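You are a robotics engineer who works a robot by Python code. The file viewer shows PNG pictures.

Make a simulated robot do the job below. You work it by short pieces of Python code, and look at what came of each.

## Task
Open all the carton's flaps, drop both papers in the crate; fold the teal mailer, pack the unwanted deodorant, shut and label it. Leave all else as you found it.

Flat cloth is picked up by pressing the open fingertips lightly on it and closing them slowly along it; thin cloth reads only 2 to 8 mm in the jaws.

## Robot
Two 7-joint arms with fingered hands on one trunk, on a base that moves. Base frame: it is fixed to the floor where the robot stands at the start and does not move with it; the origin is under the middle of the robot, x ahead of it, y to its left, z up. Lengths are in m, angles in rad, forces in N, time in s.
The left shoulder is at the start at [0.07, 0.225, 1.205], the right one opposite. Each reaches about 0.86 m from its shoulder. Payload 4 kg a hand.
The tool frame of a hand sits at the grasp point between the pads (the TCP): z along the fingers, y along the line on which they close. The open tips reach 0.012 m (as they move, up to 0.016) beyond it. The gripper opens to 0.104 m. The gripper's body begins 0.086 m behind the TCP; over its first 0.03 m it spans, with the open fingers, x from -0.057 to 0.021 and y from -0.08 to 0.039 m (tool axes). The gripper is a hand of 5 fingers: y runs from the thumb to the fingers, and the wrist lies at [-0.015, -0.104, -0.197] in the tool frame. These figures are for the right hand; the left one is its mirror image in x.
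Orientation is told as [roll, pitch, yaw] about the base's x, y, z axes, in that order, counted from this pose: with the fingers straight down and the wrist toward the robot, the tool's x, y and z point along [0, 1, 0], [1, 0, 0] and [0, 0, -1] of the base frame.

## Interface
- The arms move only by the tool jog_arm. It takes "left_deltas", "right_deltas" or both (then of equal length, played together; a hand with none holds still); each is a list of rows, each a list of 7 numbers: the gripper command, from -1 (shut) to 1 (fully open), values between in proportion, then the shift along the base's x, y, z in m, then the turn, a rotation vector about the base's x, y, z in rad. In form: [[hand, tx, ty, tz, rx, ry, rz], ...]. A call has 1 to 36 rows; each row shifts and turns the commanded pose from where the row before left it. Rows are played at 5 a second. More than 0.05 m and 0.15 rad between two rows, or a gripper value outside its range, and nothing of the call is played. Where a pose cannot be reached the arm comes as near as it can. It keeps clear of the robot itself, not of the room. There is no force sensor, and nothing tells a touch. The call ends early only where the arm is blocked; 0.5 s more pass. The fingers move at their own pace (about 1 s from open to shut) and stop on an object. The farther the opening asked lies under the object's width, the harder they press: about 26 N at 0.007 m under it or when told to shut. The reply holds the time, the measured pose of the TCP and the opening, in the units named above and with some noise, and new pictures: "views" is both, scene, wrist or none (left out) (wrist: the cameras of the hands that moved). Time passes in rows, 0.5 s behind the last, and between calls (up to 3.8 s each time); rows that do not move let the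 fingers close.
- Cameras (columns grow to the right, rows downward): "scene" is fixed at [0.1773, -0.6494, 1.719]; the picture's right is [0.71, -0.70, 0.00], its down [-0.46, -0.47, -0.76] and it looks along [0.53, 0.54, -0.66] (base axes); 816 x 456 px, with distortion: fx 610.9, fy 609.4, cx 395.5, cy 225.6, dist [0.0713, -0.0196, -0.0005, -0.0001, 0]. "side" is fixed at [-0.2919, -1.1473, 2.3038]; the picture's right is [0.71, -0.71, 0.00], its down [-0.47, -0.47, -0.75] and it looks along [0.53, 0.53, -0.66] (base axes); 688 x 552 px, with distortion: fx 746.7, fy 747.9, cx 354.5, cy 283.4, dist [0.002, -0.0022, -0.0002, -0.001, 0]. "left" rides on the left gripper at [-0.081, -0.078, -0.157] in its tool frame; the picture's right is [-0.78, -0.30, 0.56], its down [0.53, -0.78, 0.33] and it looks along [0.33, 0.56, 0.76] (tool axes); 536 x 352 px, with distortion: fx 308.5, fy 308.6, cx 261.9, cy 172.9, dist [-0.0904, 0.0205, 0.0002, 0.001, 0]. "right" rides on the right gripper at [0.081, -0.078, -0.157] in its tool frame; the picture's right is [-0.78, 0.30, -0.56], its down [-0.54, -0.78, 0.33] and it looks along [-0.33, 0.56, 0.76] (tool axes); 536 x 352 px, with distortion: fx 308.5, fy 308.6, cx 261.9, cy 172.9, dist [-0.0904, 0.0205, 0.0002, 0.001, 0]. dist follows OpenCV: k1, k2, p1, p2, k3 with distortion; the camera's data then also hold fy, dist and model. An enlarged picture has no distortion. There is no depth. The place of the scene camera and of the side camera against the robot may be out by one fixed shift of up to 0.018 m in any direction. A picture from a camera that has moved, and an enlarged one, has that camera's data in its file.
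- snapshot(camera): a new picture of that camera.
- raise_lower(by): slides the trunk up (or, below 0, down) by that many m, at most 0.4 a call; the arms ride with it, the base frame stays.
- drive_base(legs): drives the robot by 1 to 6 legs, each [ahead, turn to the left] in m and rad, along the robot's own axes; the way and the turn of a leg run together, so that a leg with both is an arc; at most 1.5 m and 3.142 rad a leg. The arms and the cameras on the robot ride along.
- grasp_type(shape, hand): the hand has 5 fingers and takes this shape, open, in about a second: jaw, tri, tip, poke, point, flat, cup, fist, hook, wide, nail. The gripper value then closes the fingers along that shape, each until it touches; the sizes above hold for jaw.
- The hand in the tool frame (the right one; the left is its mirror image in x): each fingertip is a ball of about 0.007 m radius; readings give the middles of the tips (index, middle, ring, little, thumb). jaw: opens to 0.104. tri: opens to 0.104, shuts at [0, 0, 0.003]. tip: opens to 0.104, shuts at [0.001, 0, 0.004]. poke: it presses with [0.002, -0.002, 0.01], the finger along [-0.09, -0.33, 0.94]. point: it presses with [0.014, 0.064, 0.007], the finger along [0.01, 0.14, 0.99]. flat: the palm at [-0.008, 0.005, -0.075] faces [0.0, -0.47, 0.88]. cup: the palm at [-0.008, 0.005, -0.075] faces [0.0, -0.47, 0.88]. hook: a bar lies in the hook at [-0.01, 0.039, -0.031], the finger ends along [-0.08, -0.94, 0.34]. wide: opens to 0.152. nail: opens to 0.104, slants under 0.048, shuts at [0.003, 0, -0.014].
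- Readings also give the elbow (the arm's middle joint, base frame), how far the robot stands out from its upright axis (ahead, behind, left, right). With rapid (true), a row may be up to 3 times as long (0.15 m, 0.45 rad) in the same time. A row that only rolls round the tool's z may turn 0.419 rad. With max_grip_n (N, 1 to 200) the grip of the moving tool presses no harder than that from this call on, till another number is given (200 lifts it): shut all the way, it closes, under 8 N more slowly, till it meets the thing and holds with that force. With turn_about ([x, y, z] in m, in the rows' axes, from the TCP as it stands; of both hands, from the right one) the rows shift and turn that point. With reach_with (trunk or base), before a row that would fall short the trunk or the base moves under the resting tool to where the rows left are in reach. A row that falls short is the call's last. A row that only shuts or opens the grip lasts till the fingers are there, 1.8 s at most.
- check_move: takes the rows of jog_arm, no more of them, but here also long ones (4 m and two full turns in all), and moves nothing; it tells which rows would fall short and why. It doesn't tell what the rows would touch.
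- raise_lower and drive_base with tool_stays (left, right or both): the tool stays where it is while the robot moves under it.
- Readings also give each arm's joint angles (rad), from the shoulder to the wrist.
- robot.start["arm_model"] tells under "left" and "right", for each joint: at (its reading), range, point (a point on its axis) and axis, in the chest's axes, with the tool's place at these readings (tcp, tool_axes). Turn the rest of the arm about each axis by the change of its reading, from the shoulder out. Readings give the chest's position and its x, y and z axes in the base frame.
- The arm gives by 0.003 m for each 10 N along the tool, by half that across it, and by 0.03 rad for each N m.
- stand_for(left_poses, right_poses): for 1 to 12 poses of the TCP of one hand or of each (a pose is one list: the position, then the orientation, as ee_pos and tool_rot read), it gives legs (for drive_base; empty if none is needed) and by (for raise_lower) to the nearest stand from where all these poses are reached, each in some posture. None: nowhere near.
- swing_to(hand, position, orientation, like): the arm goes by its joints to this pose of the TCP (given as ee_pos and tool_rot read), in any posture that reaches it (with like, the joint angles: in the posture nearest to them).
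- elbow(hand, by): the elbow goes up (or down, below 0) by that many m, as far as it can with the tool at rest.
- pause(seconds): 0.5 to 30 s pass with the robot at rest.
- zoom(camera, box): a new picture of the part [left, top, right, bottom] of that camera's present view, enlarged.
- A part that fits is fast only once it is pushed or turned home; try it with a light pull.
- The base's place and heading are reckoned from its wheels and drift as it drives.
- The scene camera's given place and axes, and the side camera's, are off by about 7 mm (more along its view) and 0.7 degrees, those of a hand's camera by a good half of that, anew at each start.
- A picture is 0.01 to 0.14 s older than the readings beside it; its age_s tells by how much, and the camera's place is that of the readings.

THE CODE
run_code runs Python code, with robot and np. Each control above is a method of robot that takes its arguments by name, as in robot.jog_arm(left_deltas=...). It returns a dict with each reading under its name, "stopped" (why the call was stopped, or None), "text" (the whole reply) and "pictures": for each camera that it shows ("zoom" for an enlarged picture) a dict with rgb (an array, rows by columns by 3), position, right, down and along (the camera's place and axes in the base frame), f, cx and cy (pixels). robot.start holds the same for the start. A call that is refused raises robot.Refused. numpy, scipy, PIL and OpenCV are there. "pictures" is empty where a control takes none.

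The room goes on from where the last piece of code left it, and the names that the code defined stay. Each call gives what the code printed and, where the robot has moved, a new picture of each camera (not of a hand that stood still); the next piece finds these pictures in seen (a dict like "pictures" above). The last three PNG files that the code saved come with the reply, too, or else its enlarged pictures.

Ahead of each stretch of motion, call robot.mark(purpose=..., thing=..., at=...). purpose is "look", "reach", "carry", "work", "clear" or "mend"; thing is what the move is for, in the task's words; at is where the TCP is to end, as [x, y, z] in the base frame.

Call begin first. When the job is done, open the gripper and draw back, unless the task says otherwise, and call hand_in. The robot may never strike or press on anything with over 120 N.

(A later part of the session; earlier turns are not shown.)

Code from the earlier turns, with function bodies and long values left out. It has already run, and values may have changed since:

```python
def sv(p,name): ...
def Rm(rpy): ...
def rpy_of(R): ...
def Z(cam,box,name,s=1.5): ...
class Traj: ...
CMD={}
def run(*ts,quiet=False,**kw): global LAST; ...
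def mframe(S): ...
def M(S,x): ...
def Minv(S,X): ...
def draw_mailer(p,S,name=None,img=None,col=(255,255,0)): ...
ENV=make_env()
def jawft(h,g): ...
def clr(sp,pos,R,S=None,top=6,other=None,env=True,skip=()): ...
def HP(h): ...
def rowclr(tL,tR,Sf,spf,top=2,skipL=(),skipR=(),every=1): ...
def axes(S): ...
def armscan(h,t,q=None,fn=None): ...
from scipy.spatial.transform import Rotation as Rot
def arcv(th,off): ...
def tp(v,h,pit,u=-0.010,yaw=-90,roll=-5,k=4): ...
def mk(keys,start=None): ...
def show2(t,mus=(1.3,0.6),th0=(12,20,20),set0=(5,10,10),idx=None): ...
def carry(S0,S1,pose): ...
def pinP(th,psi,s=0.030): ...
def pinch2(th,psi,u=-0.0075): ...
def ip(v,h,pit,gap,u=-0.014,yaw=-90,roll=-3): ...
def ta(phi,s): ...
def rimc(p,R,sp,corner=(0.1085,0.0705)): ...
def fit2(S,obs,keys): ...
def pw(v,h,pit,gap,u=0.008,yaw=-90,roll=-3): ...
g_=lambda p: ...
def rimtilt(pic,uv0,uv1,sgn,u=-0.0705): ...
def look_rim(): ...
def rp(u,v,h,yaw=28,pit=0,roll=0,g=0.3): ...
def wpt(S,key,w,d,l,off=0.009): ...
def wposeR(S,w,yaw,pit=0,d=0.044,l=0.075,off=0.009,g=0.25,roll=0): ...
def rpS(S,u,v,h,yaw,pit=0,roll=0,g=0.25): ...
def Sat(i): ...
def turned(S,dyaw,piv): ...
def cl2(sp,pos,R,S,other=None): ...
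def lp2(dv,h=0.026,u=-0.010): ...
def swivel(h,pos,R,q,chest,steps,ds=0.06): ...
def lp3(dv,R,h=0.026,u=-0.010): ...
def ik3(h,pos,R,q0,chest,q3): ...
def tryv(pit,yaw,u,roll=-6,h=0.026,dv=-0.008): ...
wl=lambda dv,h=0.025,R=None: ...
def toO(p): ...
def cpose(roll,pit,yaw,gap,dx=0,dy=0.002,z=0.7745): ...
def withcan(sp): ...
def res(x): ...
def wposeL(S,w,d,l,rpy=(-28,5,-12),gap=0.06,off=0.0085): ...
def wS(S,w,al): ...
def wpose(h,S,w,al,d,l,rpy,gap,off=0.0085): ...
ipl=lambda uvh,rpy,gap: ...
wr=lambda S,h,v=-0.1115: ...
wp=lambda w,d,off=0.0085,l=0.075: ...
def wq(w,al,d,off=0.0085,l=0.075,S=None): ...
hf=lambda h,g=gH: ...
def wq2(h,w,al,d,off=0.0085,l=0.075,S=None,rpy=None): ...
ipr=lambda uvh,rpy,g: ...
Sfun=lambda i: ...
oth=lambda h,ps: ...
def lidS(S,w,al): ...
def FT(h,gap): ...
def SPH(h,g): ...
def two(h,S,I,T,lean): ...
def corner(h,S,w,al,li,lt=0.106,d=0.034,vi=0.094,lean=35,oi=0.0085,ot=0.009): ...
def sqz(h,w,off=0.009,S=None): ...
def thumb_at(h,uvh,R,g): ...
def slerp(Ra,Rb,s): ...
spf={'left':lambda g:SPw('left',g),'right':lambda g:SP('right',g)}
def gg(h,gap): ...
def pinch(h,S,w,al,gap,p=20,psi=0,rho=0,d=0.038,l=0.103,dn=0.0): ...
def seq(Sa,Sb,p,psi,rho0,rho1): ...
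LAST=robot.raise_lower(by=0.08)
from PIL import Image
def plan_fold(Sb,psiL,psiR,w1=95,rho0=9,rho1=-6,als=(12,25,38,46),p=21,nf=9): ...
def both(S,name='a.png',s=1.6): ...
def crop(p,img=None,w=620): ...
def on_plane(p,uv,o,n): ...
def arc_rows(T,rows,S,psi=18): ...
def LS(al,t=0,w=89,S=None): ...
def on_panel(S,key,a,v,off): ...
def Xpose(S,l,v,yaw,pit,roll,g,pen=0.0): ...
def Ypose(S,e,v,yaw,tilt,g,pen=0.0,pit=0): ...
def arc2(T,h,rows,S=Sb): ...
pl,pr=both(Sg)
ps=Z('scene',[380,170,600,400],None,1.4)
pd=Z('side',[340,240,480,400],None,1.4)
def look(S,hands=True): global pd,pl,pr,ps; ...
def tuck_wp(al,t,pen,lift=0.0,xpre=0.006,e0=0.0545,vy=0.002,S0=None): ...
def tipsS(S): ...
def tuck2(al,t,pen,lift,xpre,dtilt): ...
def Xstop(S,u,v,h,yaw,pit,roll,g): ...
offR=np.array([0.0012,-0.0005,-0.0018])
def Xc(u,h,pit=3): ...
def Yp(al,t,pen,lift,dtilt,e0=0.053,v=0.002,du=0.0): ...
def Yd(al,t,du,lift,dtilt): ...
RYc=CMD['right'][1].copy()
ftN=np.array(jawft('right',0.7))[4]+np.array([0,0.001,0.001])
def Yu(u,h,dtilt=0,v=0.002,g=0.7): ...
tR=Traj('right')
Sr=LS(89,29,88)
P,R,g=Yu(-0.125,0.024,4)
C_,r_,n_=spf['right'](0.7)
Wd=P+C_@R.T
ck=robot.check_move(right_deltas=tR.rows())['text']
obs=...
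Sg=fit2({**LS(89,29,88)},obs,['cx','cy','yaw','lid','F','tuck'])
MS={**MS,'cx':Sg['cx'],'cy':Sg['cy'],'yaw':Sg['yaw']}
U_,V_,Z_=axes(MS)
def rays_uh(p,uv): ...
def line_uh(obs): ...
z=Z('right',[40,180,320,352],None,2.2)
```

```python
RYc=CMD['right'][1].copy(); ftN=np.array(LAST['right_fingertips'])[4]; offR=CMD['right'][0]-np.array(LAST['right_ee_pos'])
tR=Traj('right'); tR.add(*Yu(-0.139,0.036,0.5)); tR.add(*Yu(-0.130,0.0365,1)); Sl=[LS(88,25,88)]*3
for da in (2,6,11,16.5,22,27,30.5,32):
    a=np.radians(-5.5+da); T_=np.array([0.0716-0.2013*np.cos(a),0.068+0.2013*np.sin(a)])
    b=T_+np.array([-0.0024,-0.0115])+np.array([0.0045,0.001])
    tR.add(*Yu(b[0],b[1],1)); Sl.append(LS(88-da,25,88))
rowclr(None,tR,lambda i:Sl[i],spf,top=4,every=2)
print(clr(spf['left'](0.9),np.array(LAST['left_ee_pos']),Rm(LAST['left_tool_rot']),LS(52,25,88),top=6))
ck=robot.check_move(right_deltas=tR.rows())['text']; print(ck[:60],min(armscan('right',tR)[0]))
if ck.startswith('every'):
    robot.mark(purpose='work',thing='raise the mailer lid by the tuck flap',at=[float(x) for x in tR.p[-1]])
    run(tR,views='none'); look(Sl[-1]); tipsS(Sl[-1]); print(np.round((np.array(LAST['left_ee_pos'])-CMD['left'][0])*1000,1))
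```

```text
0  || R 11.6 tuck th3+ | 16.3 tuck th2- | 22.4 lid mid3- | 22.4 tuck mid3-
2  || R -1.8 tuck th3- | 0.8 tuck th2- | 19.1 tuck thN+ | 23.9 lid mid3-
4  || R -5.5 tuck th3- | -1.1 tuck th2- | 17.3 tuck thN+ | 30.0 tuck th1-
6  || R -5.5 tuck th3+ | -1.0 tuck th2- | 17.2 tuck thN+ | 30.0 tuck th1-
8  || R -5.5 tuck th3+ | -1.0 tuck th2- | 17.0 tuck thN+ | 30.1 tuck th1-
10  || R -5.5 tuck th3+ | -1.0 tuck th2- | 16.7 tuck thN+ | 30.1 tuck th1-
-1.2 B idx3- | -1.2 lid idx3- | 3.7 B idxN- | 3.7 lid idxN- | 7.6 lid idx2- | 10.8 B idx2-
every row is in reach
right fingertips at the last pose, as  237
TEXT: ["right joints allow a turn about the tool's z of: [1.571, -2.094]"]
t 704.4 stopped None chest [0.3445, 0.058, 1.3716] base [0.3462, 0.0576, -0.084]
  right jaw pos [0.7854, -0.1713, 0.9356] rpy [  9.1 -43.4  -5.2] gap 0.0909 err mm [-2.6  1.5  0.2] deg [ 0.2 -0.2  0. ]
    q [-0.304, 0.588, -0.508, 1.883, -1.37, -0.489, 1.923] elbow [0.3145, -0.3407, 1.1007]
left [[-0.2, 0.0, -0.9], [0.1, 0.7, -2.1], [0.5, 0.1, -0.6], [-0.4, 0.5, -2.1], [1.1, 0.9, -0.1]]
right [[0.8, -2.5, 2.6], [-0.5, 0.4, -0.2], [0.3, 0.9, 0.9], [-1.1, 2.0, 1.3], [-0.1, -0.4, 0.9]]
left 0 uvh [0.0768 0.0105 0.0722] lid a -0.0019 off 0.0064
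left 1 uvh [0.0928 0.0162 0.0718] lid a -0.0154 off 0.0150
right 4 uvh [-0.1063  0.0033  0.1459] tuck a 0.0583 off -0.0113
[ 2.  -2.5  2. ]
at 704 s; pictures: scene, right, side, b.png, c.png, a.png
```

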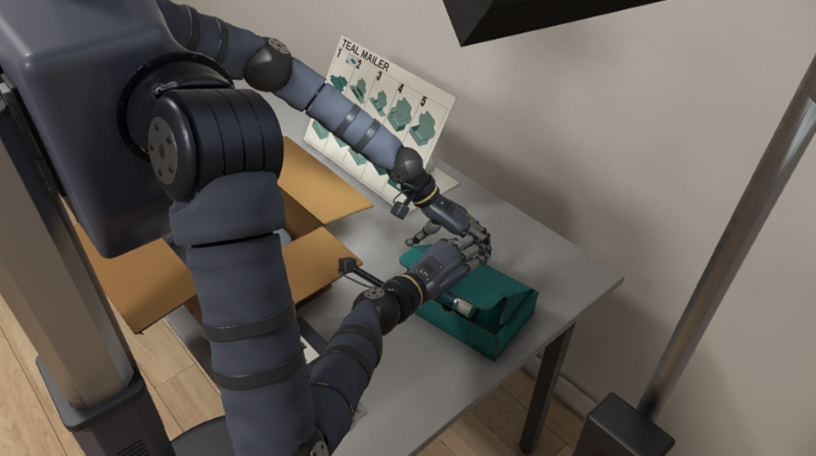

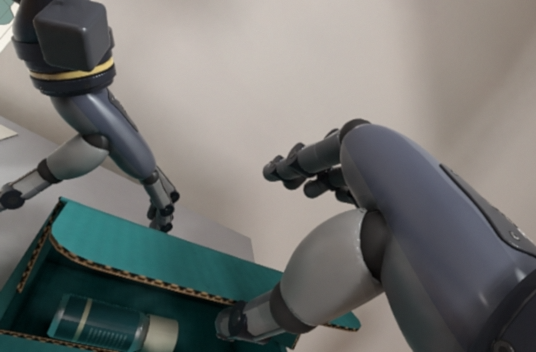

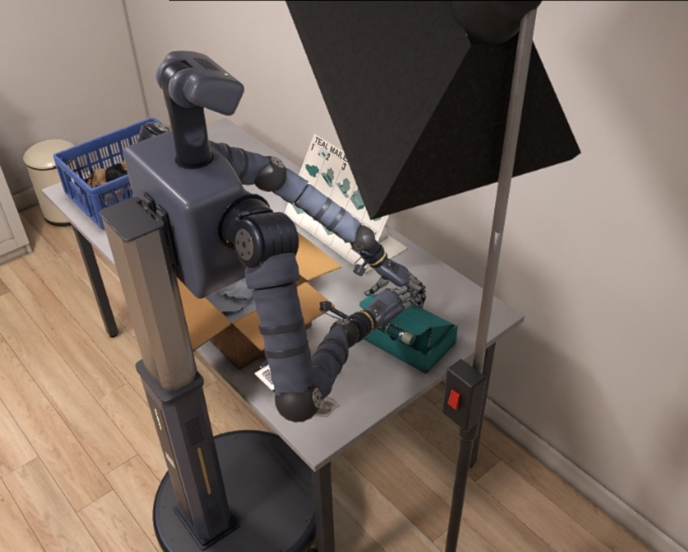

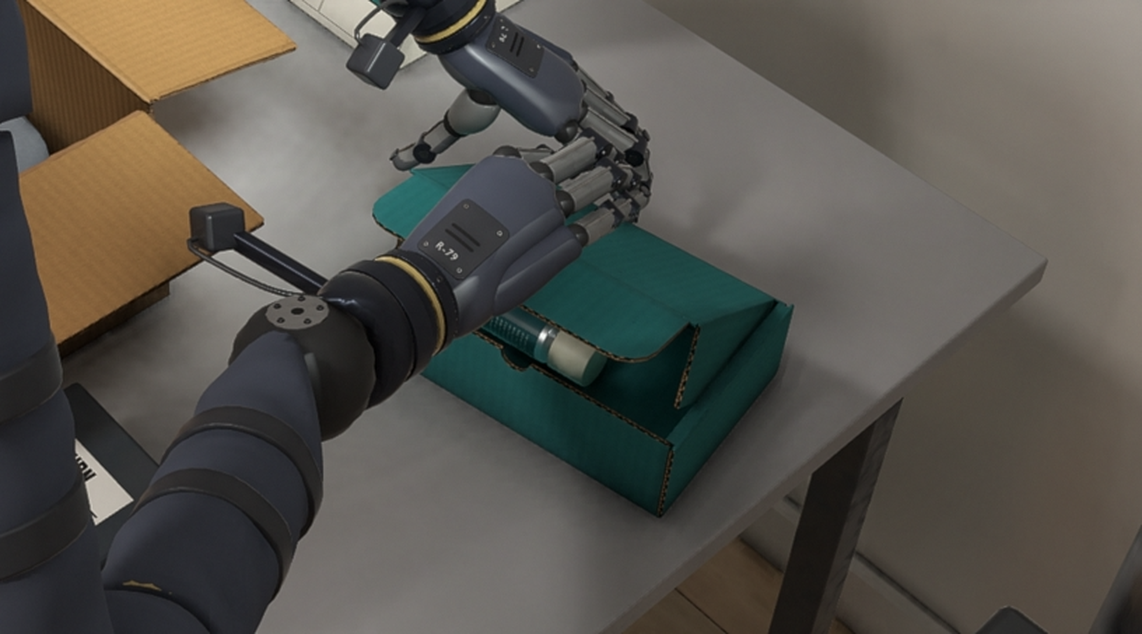

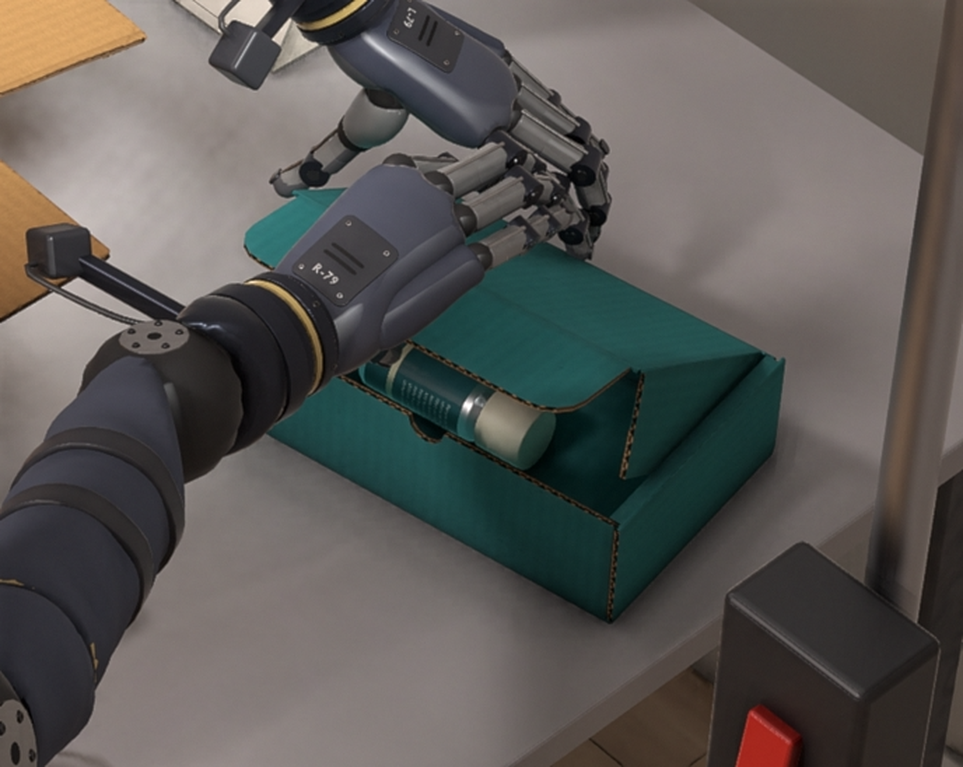

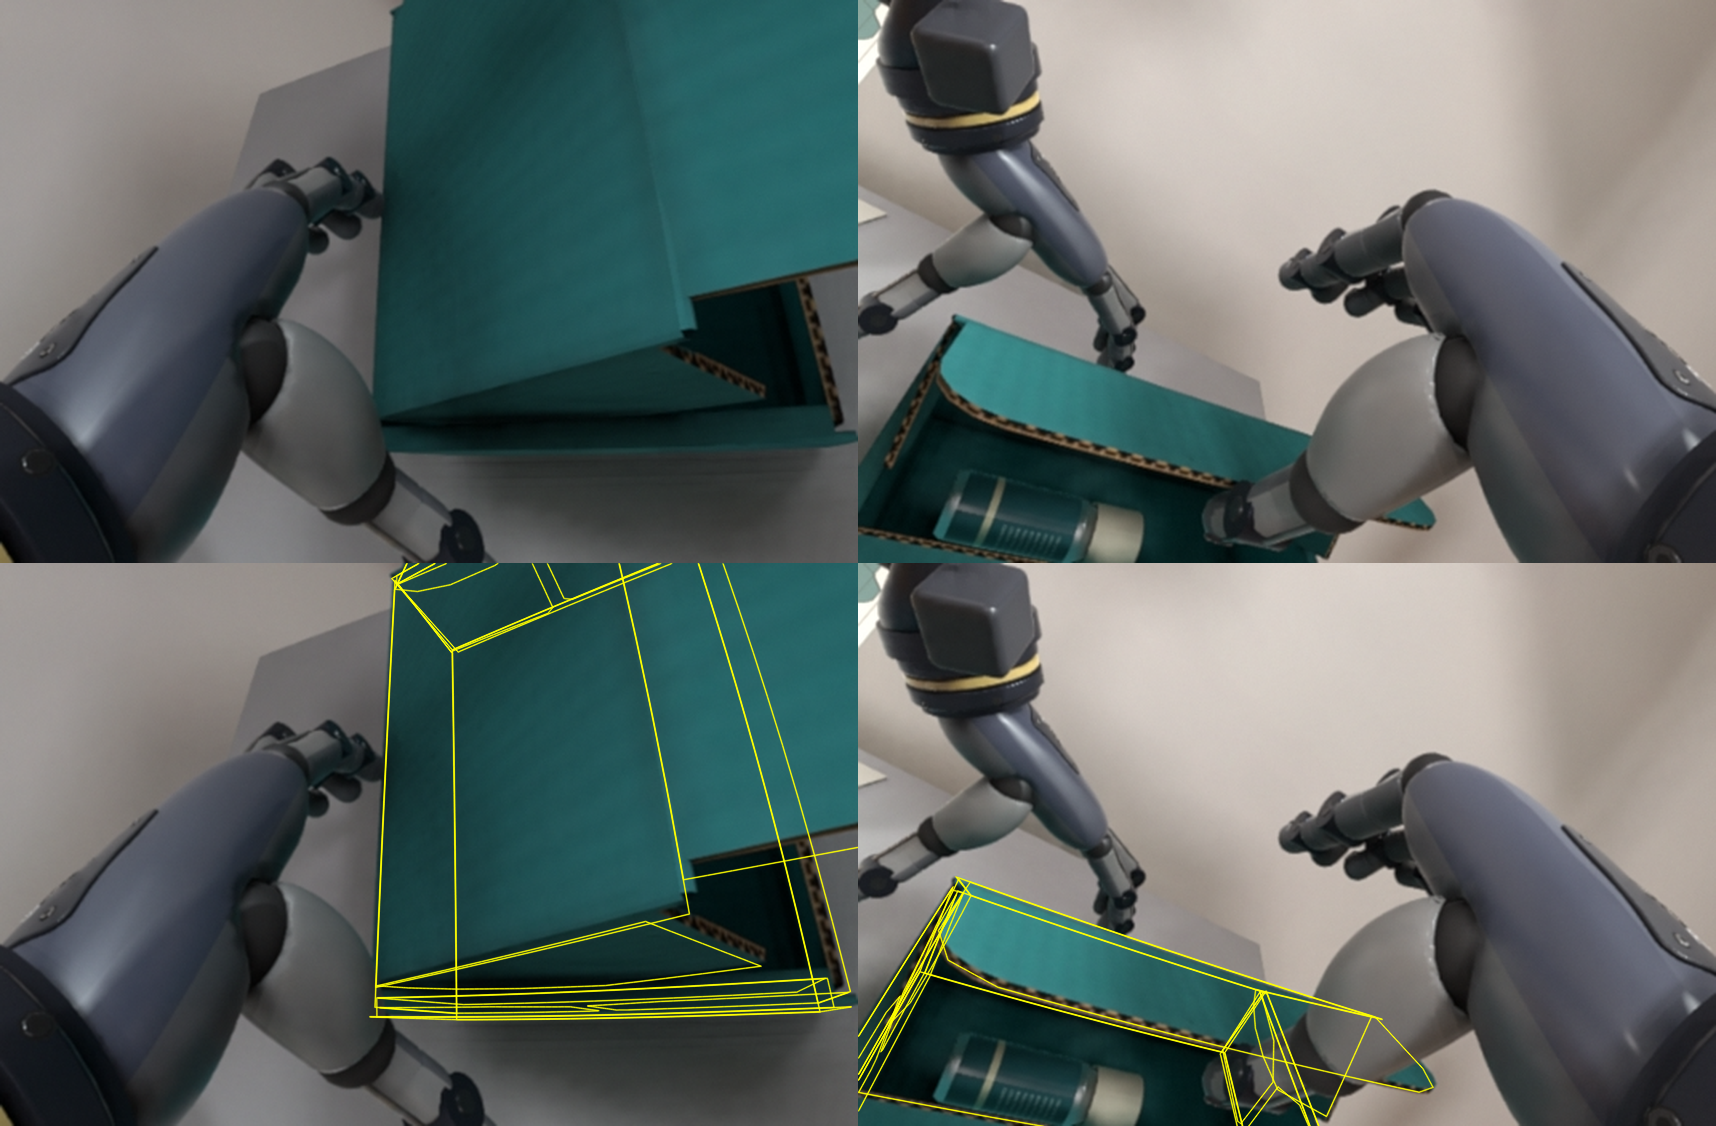

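```python
Tt,res=line_uh([(pr,(1100-858,447)),(pr,(1200-858,476)),(ps,(590,347)),(ps,(540,318)),(pd,(500,390)),(pd,(430,352))]); print(Tt,res)
Kk,res=line_uh([(pl,(687,330)),(ps,(692,324)),(pd,(636,370)),(pr,(957-858,320)),(ps,(412,170)),(pd,(297,192))]); print(Kk,res)
print('alpha',np.degrees(np.arctan2(0.0716-Kk[0],Kk[1]-0.068)),'L',np.hypot(0.0716-Kk[0],Kk[1]-0.068),'th',np.degrees(np.arctan2(Kk[0]-Tt[0],Tt[1]-Kk[1])),np.linalg.norm(Tt-Kk))
RYc=CMD['right'][1].copy(); offR=np.array([0.002,-0.001,-0.0016]); ftN=np.array(jawft('right',0.7))[4]+np.array([0,0.0005,0.001])
def ball(al,t,e,off=0.0105):
    x=Minv(MS,on_panel(LS(al,t,88),'tuck',e,0,off)); return x[[0,2]]
def fold_wp(al,t,tilt,du,dh=0.0,e0=0.054):
    e=e0-0.0075*np.radians((al+t-80)-(tilt-3)); b=ball(al,t,e)
    return Yu(b[0]+du,b[1]+dh,tilt-43.4),LS(al,t,88)
tR=Traj('right'); Sl=[LS(55.5,25,88)]
for u,h,tl in((-0.114,0.144,42),(-0.126,0.150,36),(-0.131,0.165,29),(-0.126,0.181,22),(-0.113,0.187,15),(-0.103,0.182,8),(-0.0995,0.173,3)):
    tR.add(*Yu(u,h,tl-43.4)); Sl.append(Sl[0])
st1=[(55.5,28,3,0.0005,0),(56,37,4,0.002,0),(56.5,48,7,0.0035,-0.0005),(57,59,12,0.005,-0.0005),(57.5,69,17,0.006,-0.0005),(57.5,77,21,0.0065,0)]
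st2=[(58,85,25,0.007,0),(58,93,29,0.0075,0),(58,100,32,0.008,0),(58,105,34,0.008,0)]
for a in st1:
    y,S=fold_wp(*a); tR.add(*y); Sl.append(S)
print(np.round([Minv(MS,p-offR+R@ftN)[[0,2]] for p,R in zip(tR.p,tR.R)],3).tolist())
rowclr(None,tR,lambda i:Sl[i],spf,top=3)
ck=robot.check_move(right_deltas=tR.rows())['text']; print(ck[:60],min(armscan('right',tR)[0]))
```

```text
[-0.1112  0.1629] [-0.4  0.6  0.8  0.3 -0.4 -0.8]
[-0.0463  0.1474] [-0.   1.1  0.4 -0.1 -0.4 -1. ]
alpha 56.041622492251506 L 0.14214348384642891 th 76.56772456622403 0.06672525758661406
[[-0.105, 0.148], [-0.114, 0.144], [-0.126, 0.15], [-0.131, 0.165], [-0.126, 0.181], [-0.113, 0.187], [-0.103, 0.182], [-0.099, 0.173], [-0.098, 0.165], [-0.098, 0.156], [-0.096, 0.144], [-0.093, 0.133], [-0.089, 0.123], [-0.085, 0.118]]
0  || R -4.3 tuck th3+ | -1.3 tuck th2- | 18.4 tuck thN+
1  || R 5.0 tuck th3+ | 5.6 tuck th2+ | 24.1 tuck thN+
2  || R 12.0 tuck th3+ | 16.9 tuck th2- | 26.2 tuck thN+
3  || R 14.7 tuck th3- | 25.6 tuck thN+ | 27.2 tuck th2-
4  || R 18.9 tuck th3- | 25.2 tuck thN- | 35.7 tuck th2-
5  || R 18.9 tuck th3- | 21.7 tuck thN- | 37.2 tuck th2-
6  || R 14.2 tuck th3- | 14.9 tuck thN- | 32.4 tuck th2-
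7  || R 6.0 tuck th3- | 6.6 tuck thN- | 24.3 tuck th2-
8  || R 1.6 tuck th3- | 2.5 tuck thN- | 19.9 tuck th2-
9  || R 1.2 tuck th3- | 3.3 tuck thN- | 19.2 tuck th2-
10  || R -0.3 tuck th3- | 3.0 tuck thN- | 16.9 tuck th2-
11  || R -1.8 tuck th3- | 2.5 tuck thN- | 14.6 tuck th2-
12  || R -3.2 tuck th3- | 1.9 tuck thN- | 12.2 tuck th2-
13  || R -3.9 tuck th3- | 1.9 tuck thN- | 10.8 tuck th2-
every row is in reach
right fingertips at the last pose, as  124
at 704 s; pictures: scene, side
```

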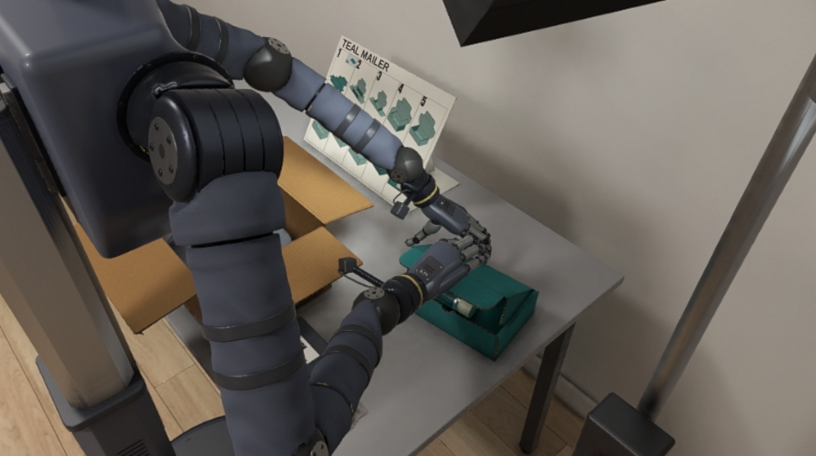

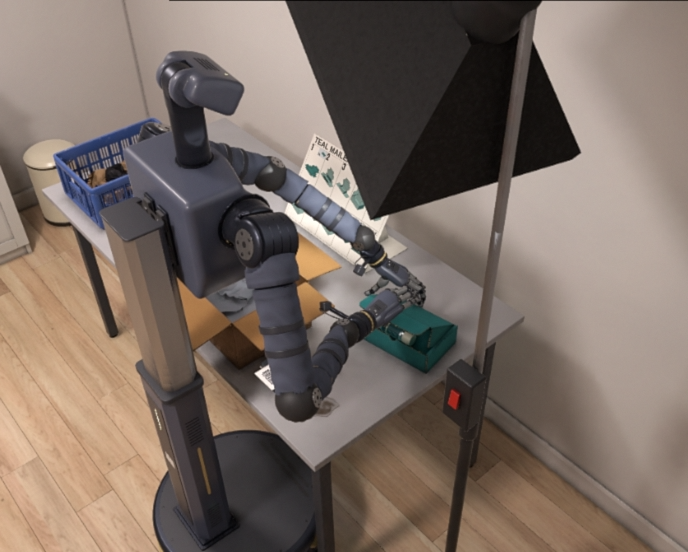

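```python
tR=Traj('right'); Sl=[LS(55.5,23,88)]
for u,h,tl in((-0.114,0.144,41),(-0.127,0.150,34),(-0.133,0.166,27),(-0.128,0.183,19),(-0.115,0.189,11),(-0.104,0.185,4),(-0.100,0.176,-2)):
    tR.add(*Yu(u,h,tl-43.4)); Sl.append(Sl[0])
st1=[(55.5,25,-3,0.0,0),(55.5,32,-2,0.001,0),(56,40,1,0.0025,0),(56.5,50,6,0.004,-0.0005),(57,60,12,0.005,-0.0005),(57.5,69,17,0.006,-0.0005),(57.5,76,21,0.0065,0)]
for a in st1:
    y,S=fold_wp(*a); tR.add(*y); Sl.append(S)
mins=[clr(spf['right'](0.7),tR.p[i],tR.R[i],Sl[i],top=1,other=(spf['left'](0.9),*CMD['left'][:2]),skip=('tuck',)) for i in range(len(tR.p))]; print(mins)
ck=robot.check_move(right_deltas=tR.rows())['text']; print(ck[:60],min(armscan('right',tR)[0]))
if ck.startswith('every') and min([float(m.split()[0]) for m in mins if m]+[40])>8:
    robot.mark(purpose='work',thing='fold the tuck flap into the mailer',at=[float(x) for x in tR.p[-1]])
    run(tR,views='none'); look(Sl[-1]); tipsS(Sl[-1]); print(np.round((np.array(LAST['left_ee_pos'])-CMD['left'][0])*1000,1))
```

```text
['', '', '', '', '', '', '', '37.4 lid mid3-', '31.1 lid mid3-', '27.3 lid mid3-', '25.4 lid mid3-', '24.9 lid mid3-', '26.3 lid mid3-', '27.7 lid mid3-', '28.7 lid th2+']
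every row is in reach
right fingertips at the last pose, as  121
TEXT: ["right joints allow a turn about the tool's z of: [1.571, -5.411]"]
t 707.7 stopped None chest [0.3445, 0.0571, 1.3699] base [0.3462, 0.0576, -0.084]
  right jaw pos [0.8166, -0.1675, 0.8919] rpy [  3.3 -21.3  -2. ] gap 0.0924 err mm [-2.6  1.2  2. ] deg [-0.1  0.   0. ]
    q [0.024, 0.66, -0.721, 1.843, -0.389, -0.712, 1.19] elbow [0.4032, -0.3658, 1.1032]
left [[-0.2, 0.0, -0.9], [0.1, 0.7, -2.1], [0.5, 0.1, -0.6], [-0.4, 0.5, -2.1], [1.4, -0.1, -0.0]]
right [[0.8, -2.5, 2.6], [-0.5, 0.4, -0.2], [0.3, 0.9, 0.9], [-1.1, 2.0, 1.3], [-0.1, -0.4, 0.9]]
left 0 uvh [0.0744 0.0122 0.0692] lid a -0.0017 off 0.0025
left 1 uvh [0.0904 0.0178 0.0687] lid a -0.0155 off 0.0108
right 4 uvh [-0.0869  0.0023  0.1186] tuck a 0.0456 off 0.0071
[-0.4 -0.9  0.3]
at 708 s; pictures: scene, right, side, b.png, c.png, a.png
```

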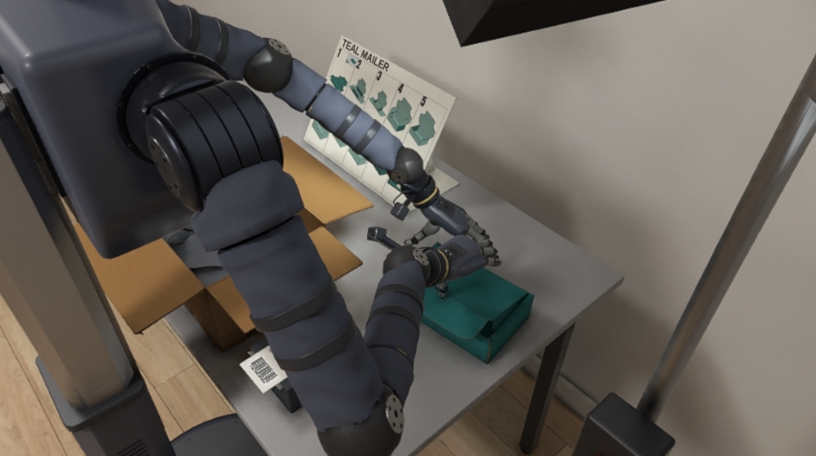

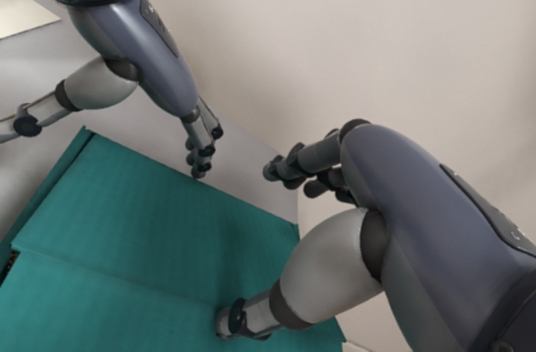

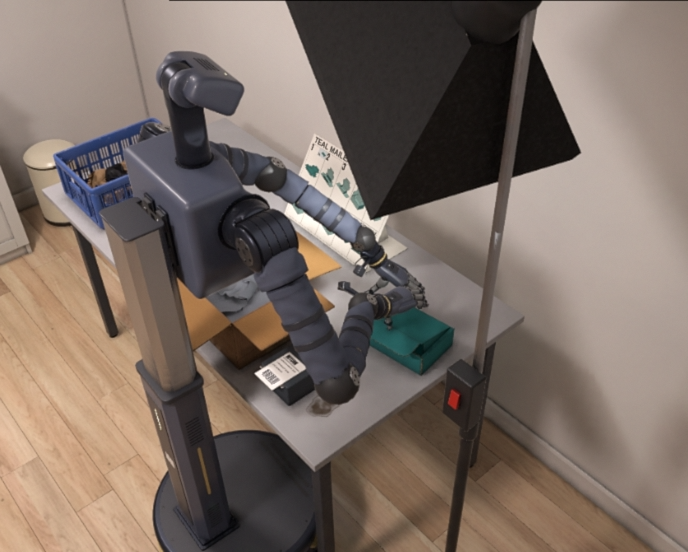

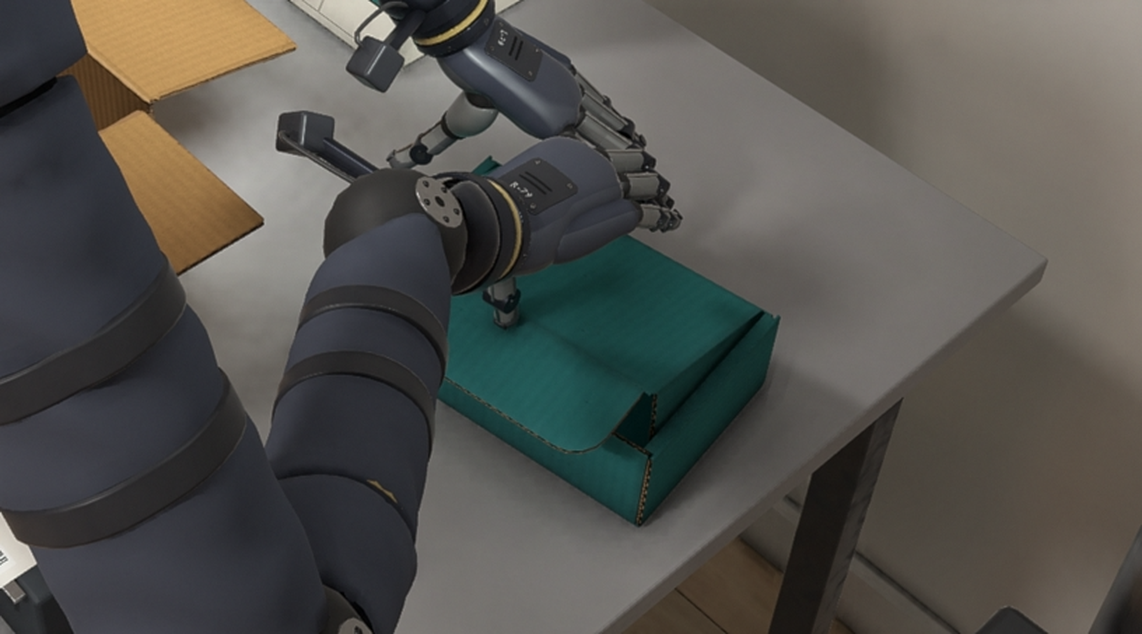

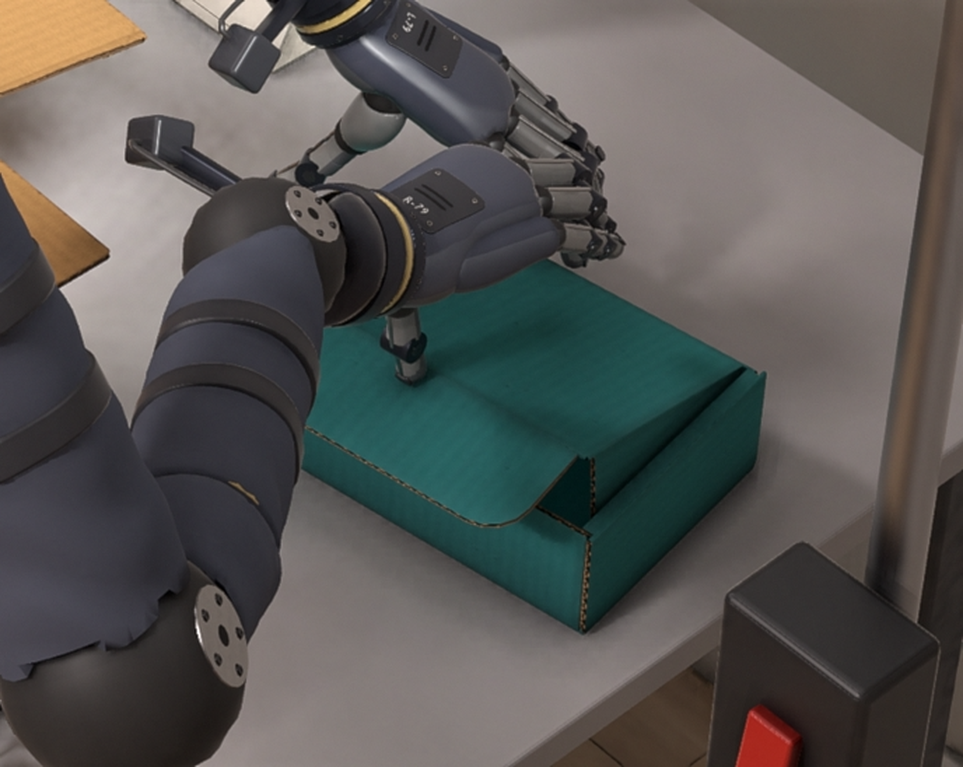

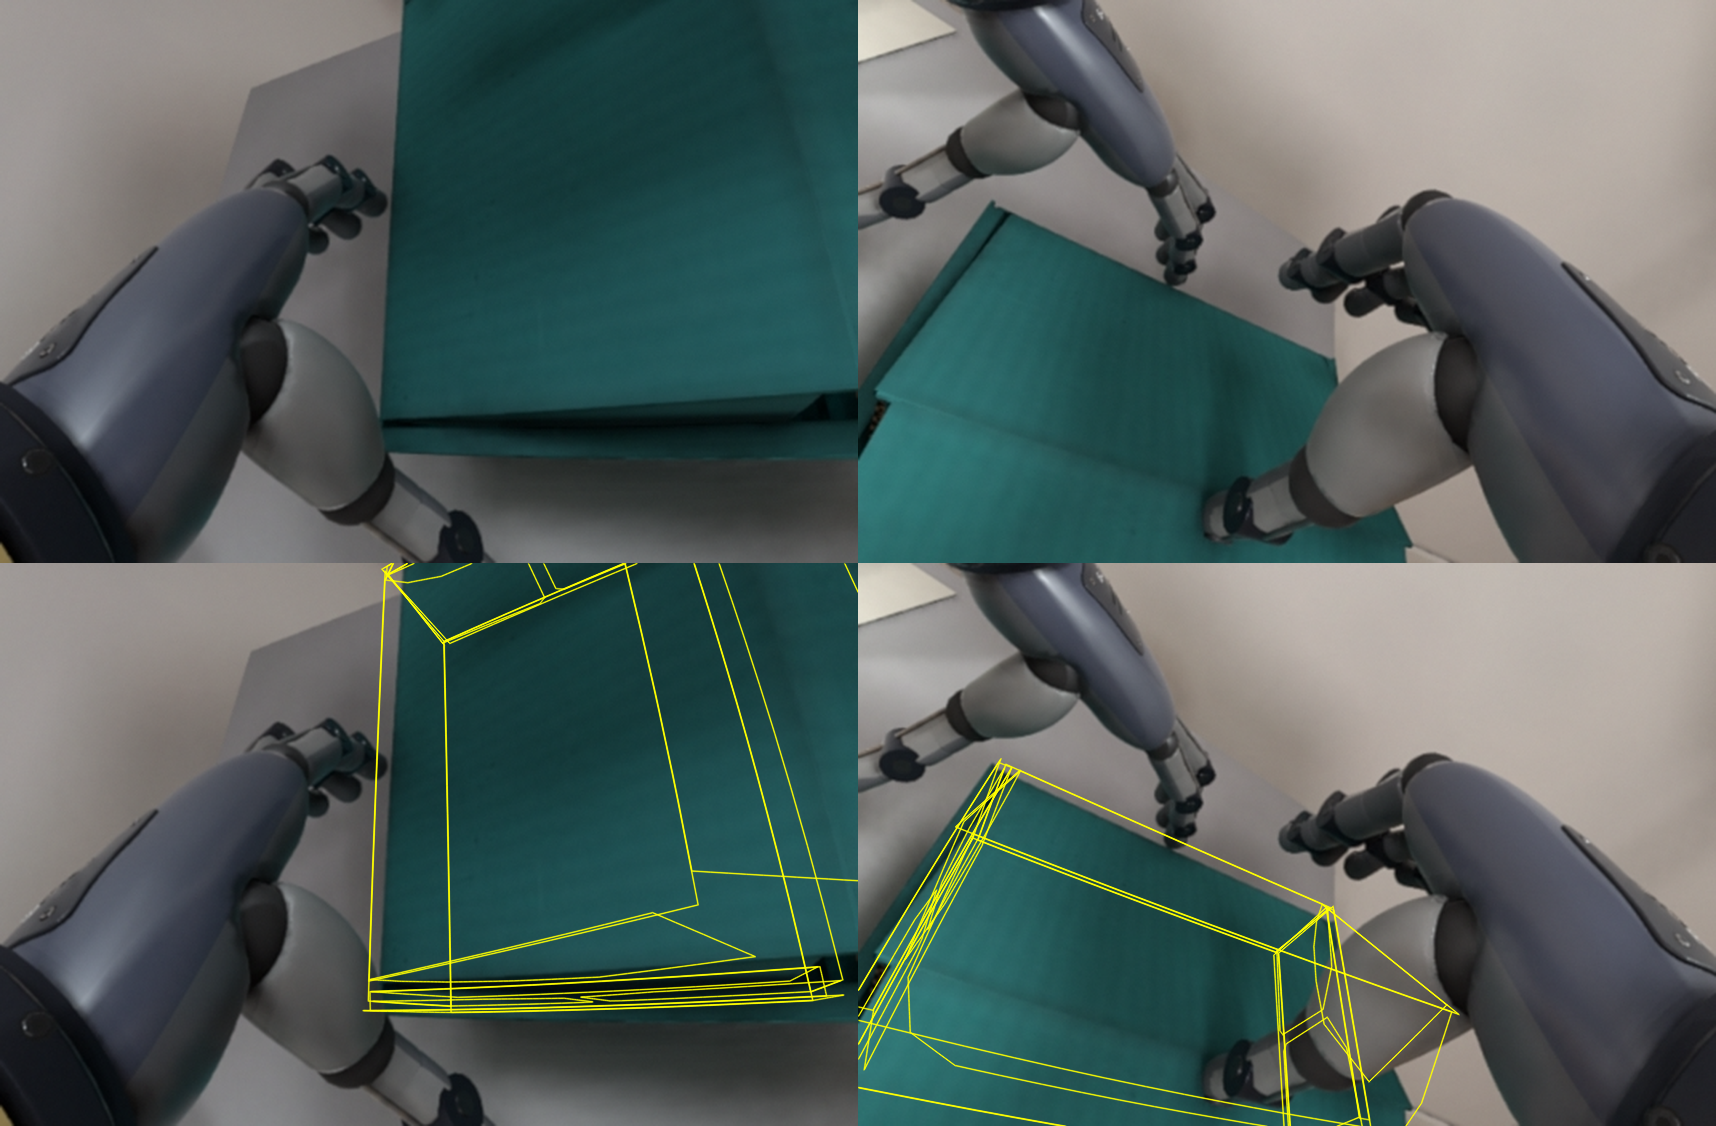

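```python
obs=[(ps,(649,456),'F',0.068,0.1125),(ps,(639,525),'R',0,-0.074),(ps,(779,316),'R',0.068,0.074),(ps,(765,381),'R',0,0.074),(ps,(491,156),'L',0.068,-0.074),
     (pd,(589,537),'F',0.068,0.1125),(pd,(585,632),'R',0,-0.074),(pd,(766,373),'R',0.068,0.074),(pd,(755,465),'R',0,0.074),
     (ps,(650,395),'lid',0.143,-0.105),(pd,(587,458),'lid',0.143,-0.105),(pr,(877-858,394),'lid',0.143,0.105),(pr,(994-858,202),'L',0.068,-0.074),(pr,(1334-858,360),'R',0.068,0.074),
     (ps,(563,451),'tuck',0.062,-0.08),(pd,(482,525),'tuck',0.062,-0.08)]
Sg=fit2({**LS(75,25,88)},obs,['cx','cy','yaw','lid','F','tuck']); tipsS(Sg)
MS={**MS,'cx':Sg['cx'],'cy':Sg['cy'],'yaw':Sg['yaw']}; U_,V_,Z_=axes(MS)
print('model tip',np.round(Minv(Sg,on_panel(Sg,'tuck',0.062,0,0)),4))
for uv in ((389,300),(396,150),(402,20)):
    c,d=rays_uh(pl,uv); print(np.round(c+d*(0.069-c[1])/d[1],4))
z=Z('side',[375,315,415,355],None,1.3); sv(z,'a.png'); Image.fromarray(draw_mailer(pd,Sg)).save('b.png')
```

```text
{'cx': 0.8444, 'cy': -0.1539, 'yaw': 7.0113, 'lid': 70.9549, 'F': 89.5852, 'tuck': 29.9455} [ 1. -0.  3.  0. -1. -0. -3.  2. -1.  1. -1. -0.  2.  0. -2. -1. -2. -0.  6.  0.  4.  1.  3. -2. -1.  0. -0. -3. -3.  0. -8.  1.]
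left 0 uvh [0.0845 0.0114 0.0692] lid a -0.0119 off 0.0050
left 1 uvh [0.1004 0.0174 0.0687] lid a -0.0273 off 0.0092
right 4 uvh [-0.0765 -0.0025  0.1186] tuck a 0.0092 off 0.0110
model tip [-0.1255  0.      0.096 ]
[0.0711 0.069 ]
[0.0711 0.069 ]
[0.0711 0.069 ]
at 708 s; pictures: a.png, b.png
```

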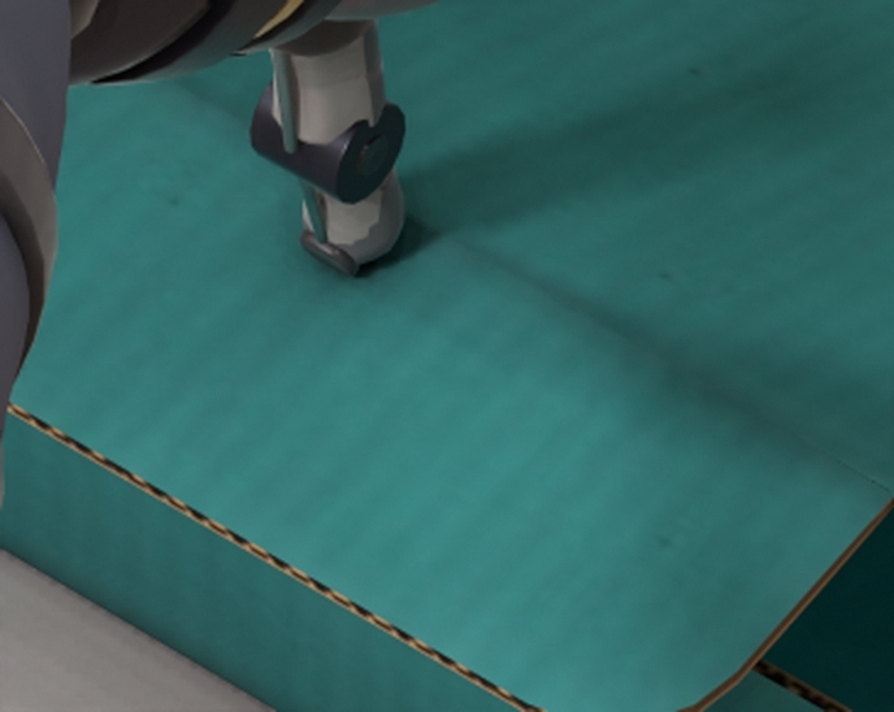

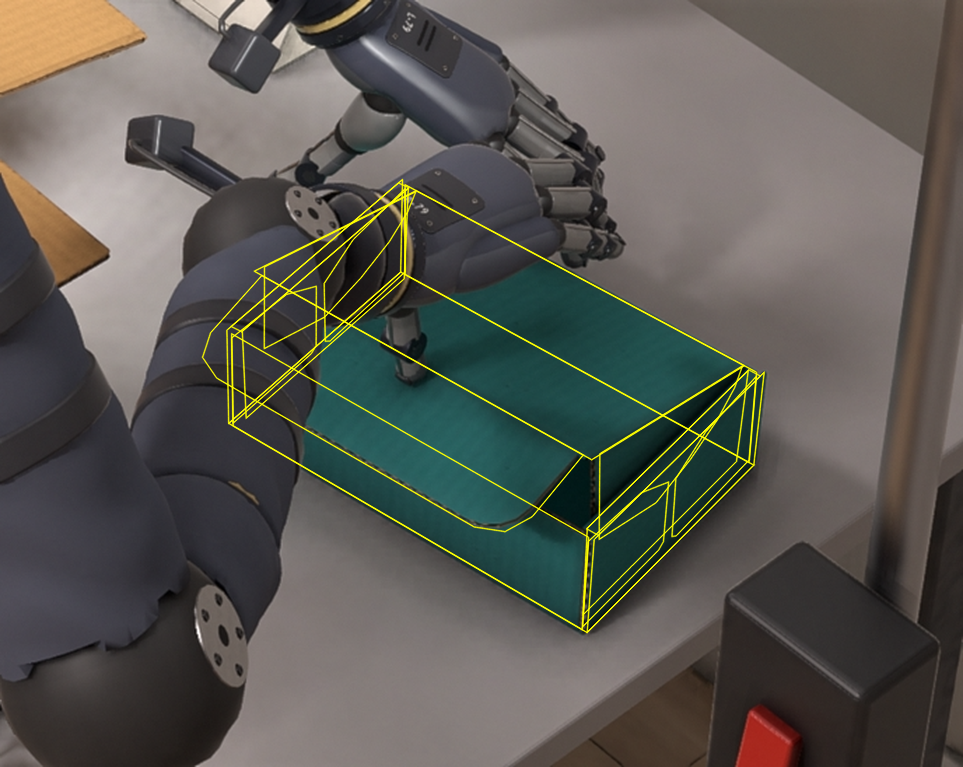

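```python
RYc=CMD['right'][1].copy(); print(np.round(np.degrees(rpy_of(mframe(MS)[1].T@RYc)),1))
ftN=np.array(LAST['right_fingertips'])[4]; offR=np.array([0.0022,-0.001,-0.0018])
Sq=LS(73,28,88)
tR=Traj('right')
for u,h in((-0.082,0.124),(-0.101,0.124),(-0.125,0.119),(-0.141,0.110),(-0.145,0.101)): tR.add(*Yu(u,h,1.0,v=0.004))
tL=Traj('left'); tL.add(*Xc(0.084,0.075)); tL.add(*Xc(0.079,0.080)); tL.add(*Xc(0.0752,0.0795)); tL.add(*Xc(0.0750,0.0765))
tL.hold(1)
rowclr(None,tR,Sq,spf,top=3)
for al,t,u,h in((60,107,-0.076,0.080),(64,65,-0.113,0.095)):
    P,R,g=Yu(u,h,1.0,v=0.004); print(clr(spf['right'](0.7),P-offR,R,LS(al,t,88),top=6,other=(spf['left'](0.9),tL.p[-1],tL.R[-1])))
ck=robot.check_move(left_deltas=tL.rows(),right_deltas=tR.rows())['text']; print(ck[:60])
if ck.startswith('every'):
    robot.mark(purpose='mend',thing='edge of the tuck flap',at=[float(x) for x in tR.p[-1]])
    run(tL,tR,views='none'); look(Sq); tipsS(Sq)
```

```text
[  3.3 -21.3  -9.1]
0  || R 0.9 tuck th3- | 1.7 tuck thN- | 3.4 lid th3-
1  || R 7.5 tuck th3- | 8.2 tuck thN- | 11.5 lid th3-
2  || R 11.2 tuck th3- | 11.9 tuck thN- | 27.9 lid th3-
3  || R 10.8 tuck th3- | 11.6 tuck thN- | 29.2 tuck th2-
4  || R 8.7 tuck th3- | 17.2 tuck thN- | 25.0 tuck th2-
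5  || R 8.6 tuck th3- | 19.9 tuck th2- | 21.1 tuck thN+
1.5 tuck th3- | 4.6 F th3- | 7.5 F thN- | 7.5 tuck th2- | 8.4 lid mid3- | 9.6 lid ring3-
0.5 tuck th3- | 10.6 lid mid3- | 11.8 tuck thN- | 12.1 lid ring3- | 13.0 lid idx3- | 15.6 lid midN-
every row is in reach
left fingertips at the last pose, as n
TEXT: ["left joints allow a turn about the tool's z of: [0.0, 0.0]", "right joints allow a turn about the tool's z of: [1.571, -5.411]"]
t 709.8 stopped None chest [0.3448, 0.057, 1.37] base [0.3462, 0.0576, -0.084]
  left wide pos [0.8825, -0.0606, 0.8221] rpy [  0.4   2.7 -61.4] gap 0.144 err mm [-1.9 -0.4 -1.4] deg [-0.1 -0.5 -0.4]
    q [1.049, 0.044, -1.913, 0.897, 1.276, -0.386, 0.075] elbow [0.7184, 0.248, 1.2015]
  right jaw pos [0.7464, -0.1702, 0.874] rpy [  3.8 -22.4  -2.3] gap 0.0919 err mm [-3.2  0.3  0.6] deg [ 0.3 -0.1 -0.1]
    q [-0.222, 0.684, -0.649, 1.929, -0.635, -0.656, 1.34] elbow [0.3387, -0.3669, 1.1121]
left [[-0.2, 0.0, -0.9], [0.1, 0.7, -2.1], [0.5, 0.1, -0.6], [-0.4, 0.5, -2.1], [1.4, -0.1, -0.0]]
right [[0.8, -2.5, 2.6], [-0.5, 0.4, -0.2], [0.3, 0.9, 0.9], [-1.1, 2.0, 1.3], [-0.4, 0.2, 0.8]]
left 0 uvh [0.0728 0.0121 0.0781] lid a 0.0019 off 0.0101
left 1 uvh [0.0889 0.0174 0.0777] lid a -0.0137 off 0.0144
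right 4 uvh [-0.1456  0.0032  0.1001] tuck a 0.0808 off 0.0059
at 710 s; pictures: scene, right, left, side, b.png, c.png, a.png
```

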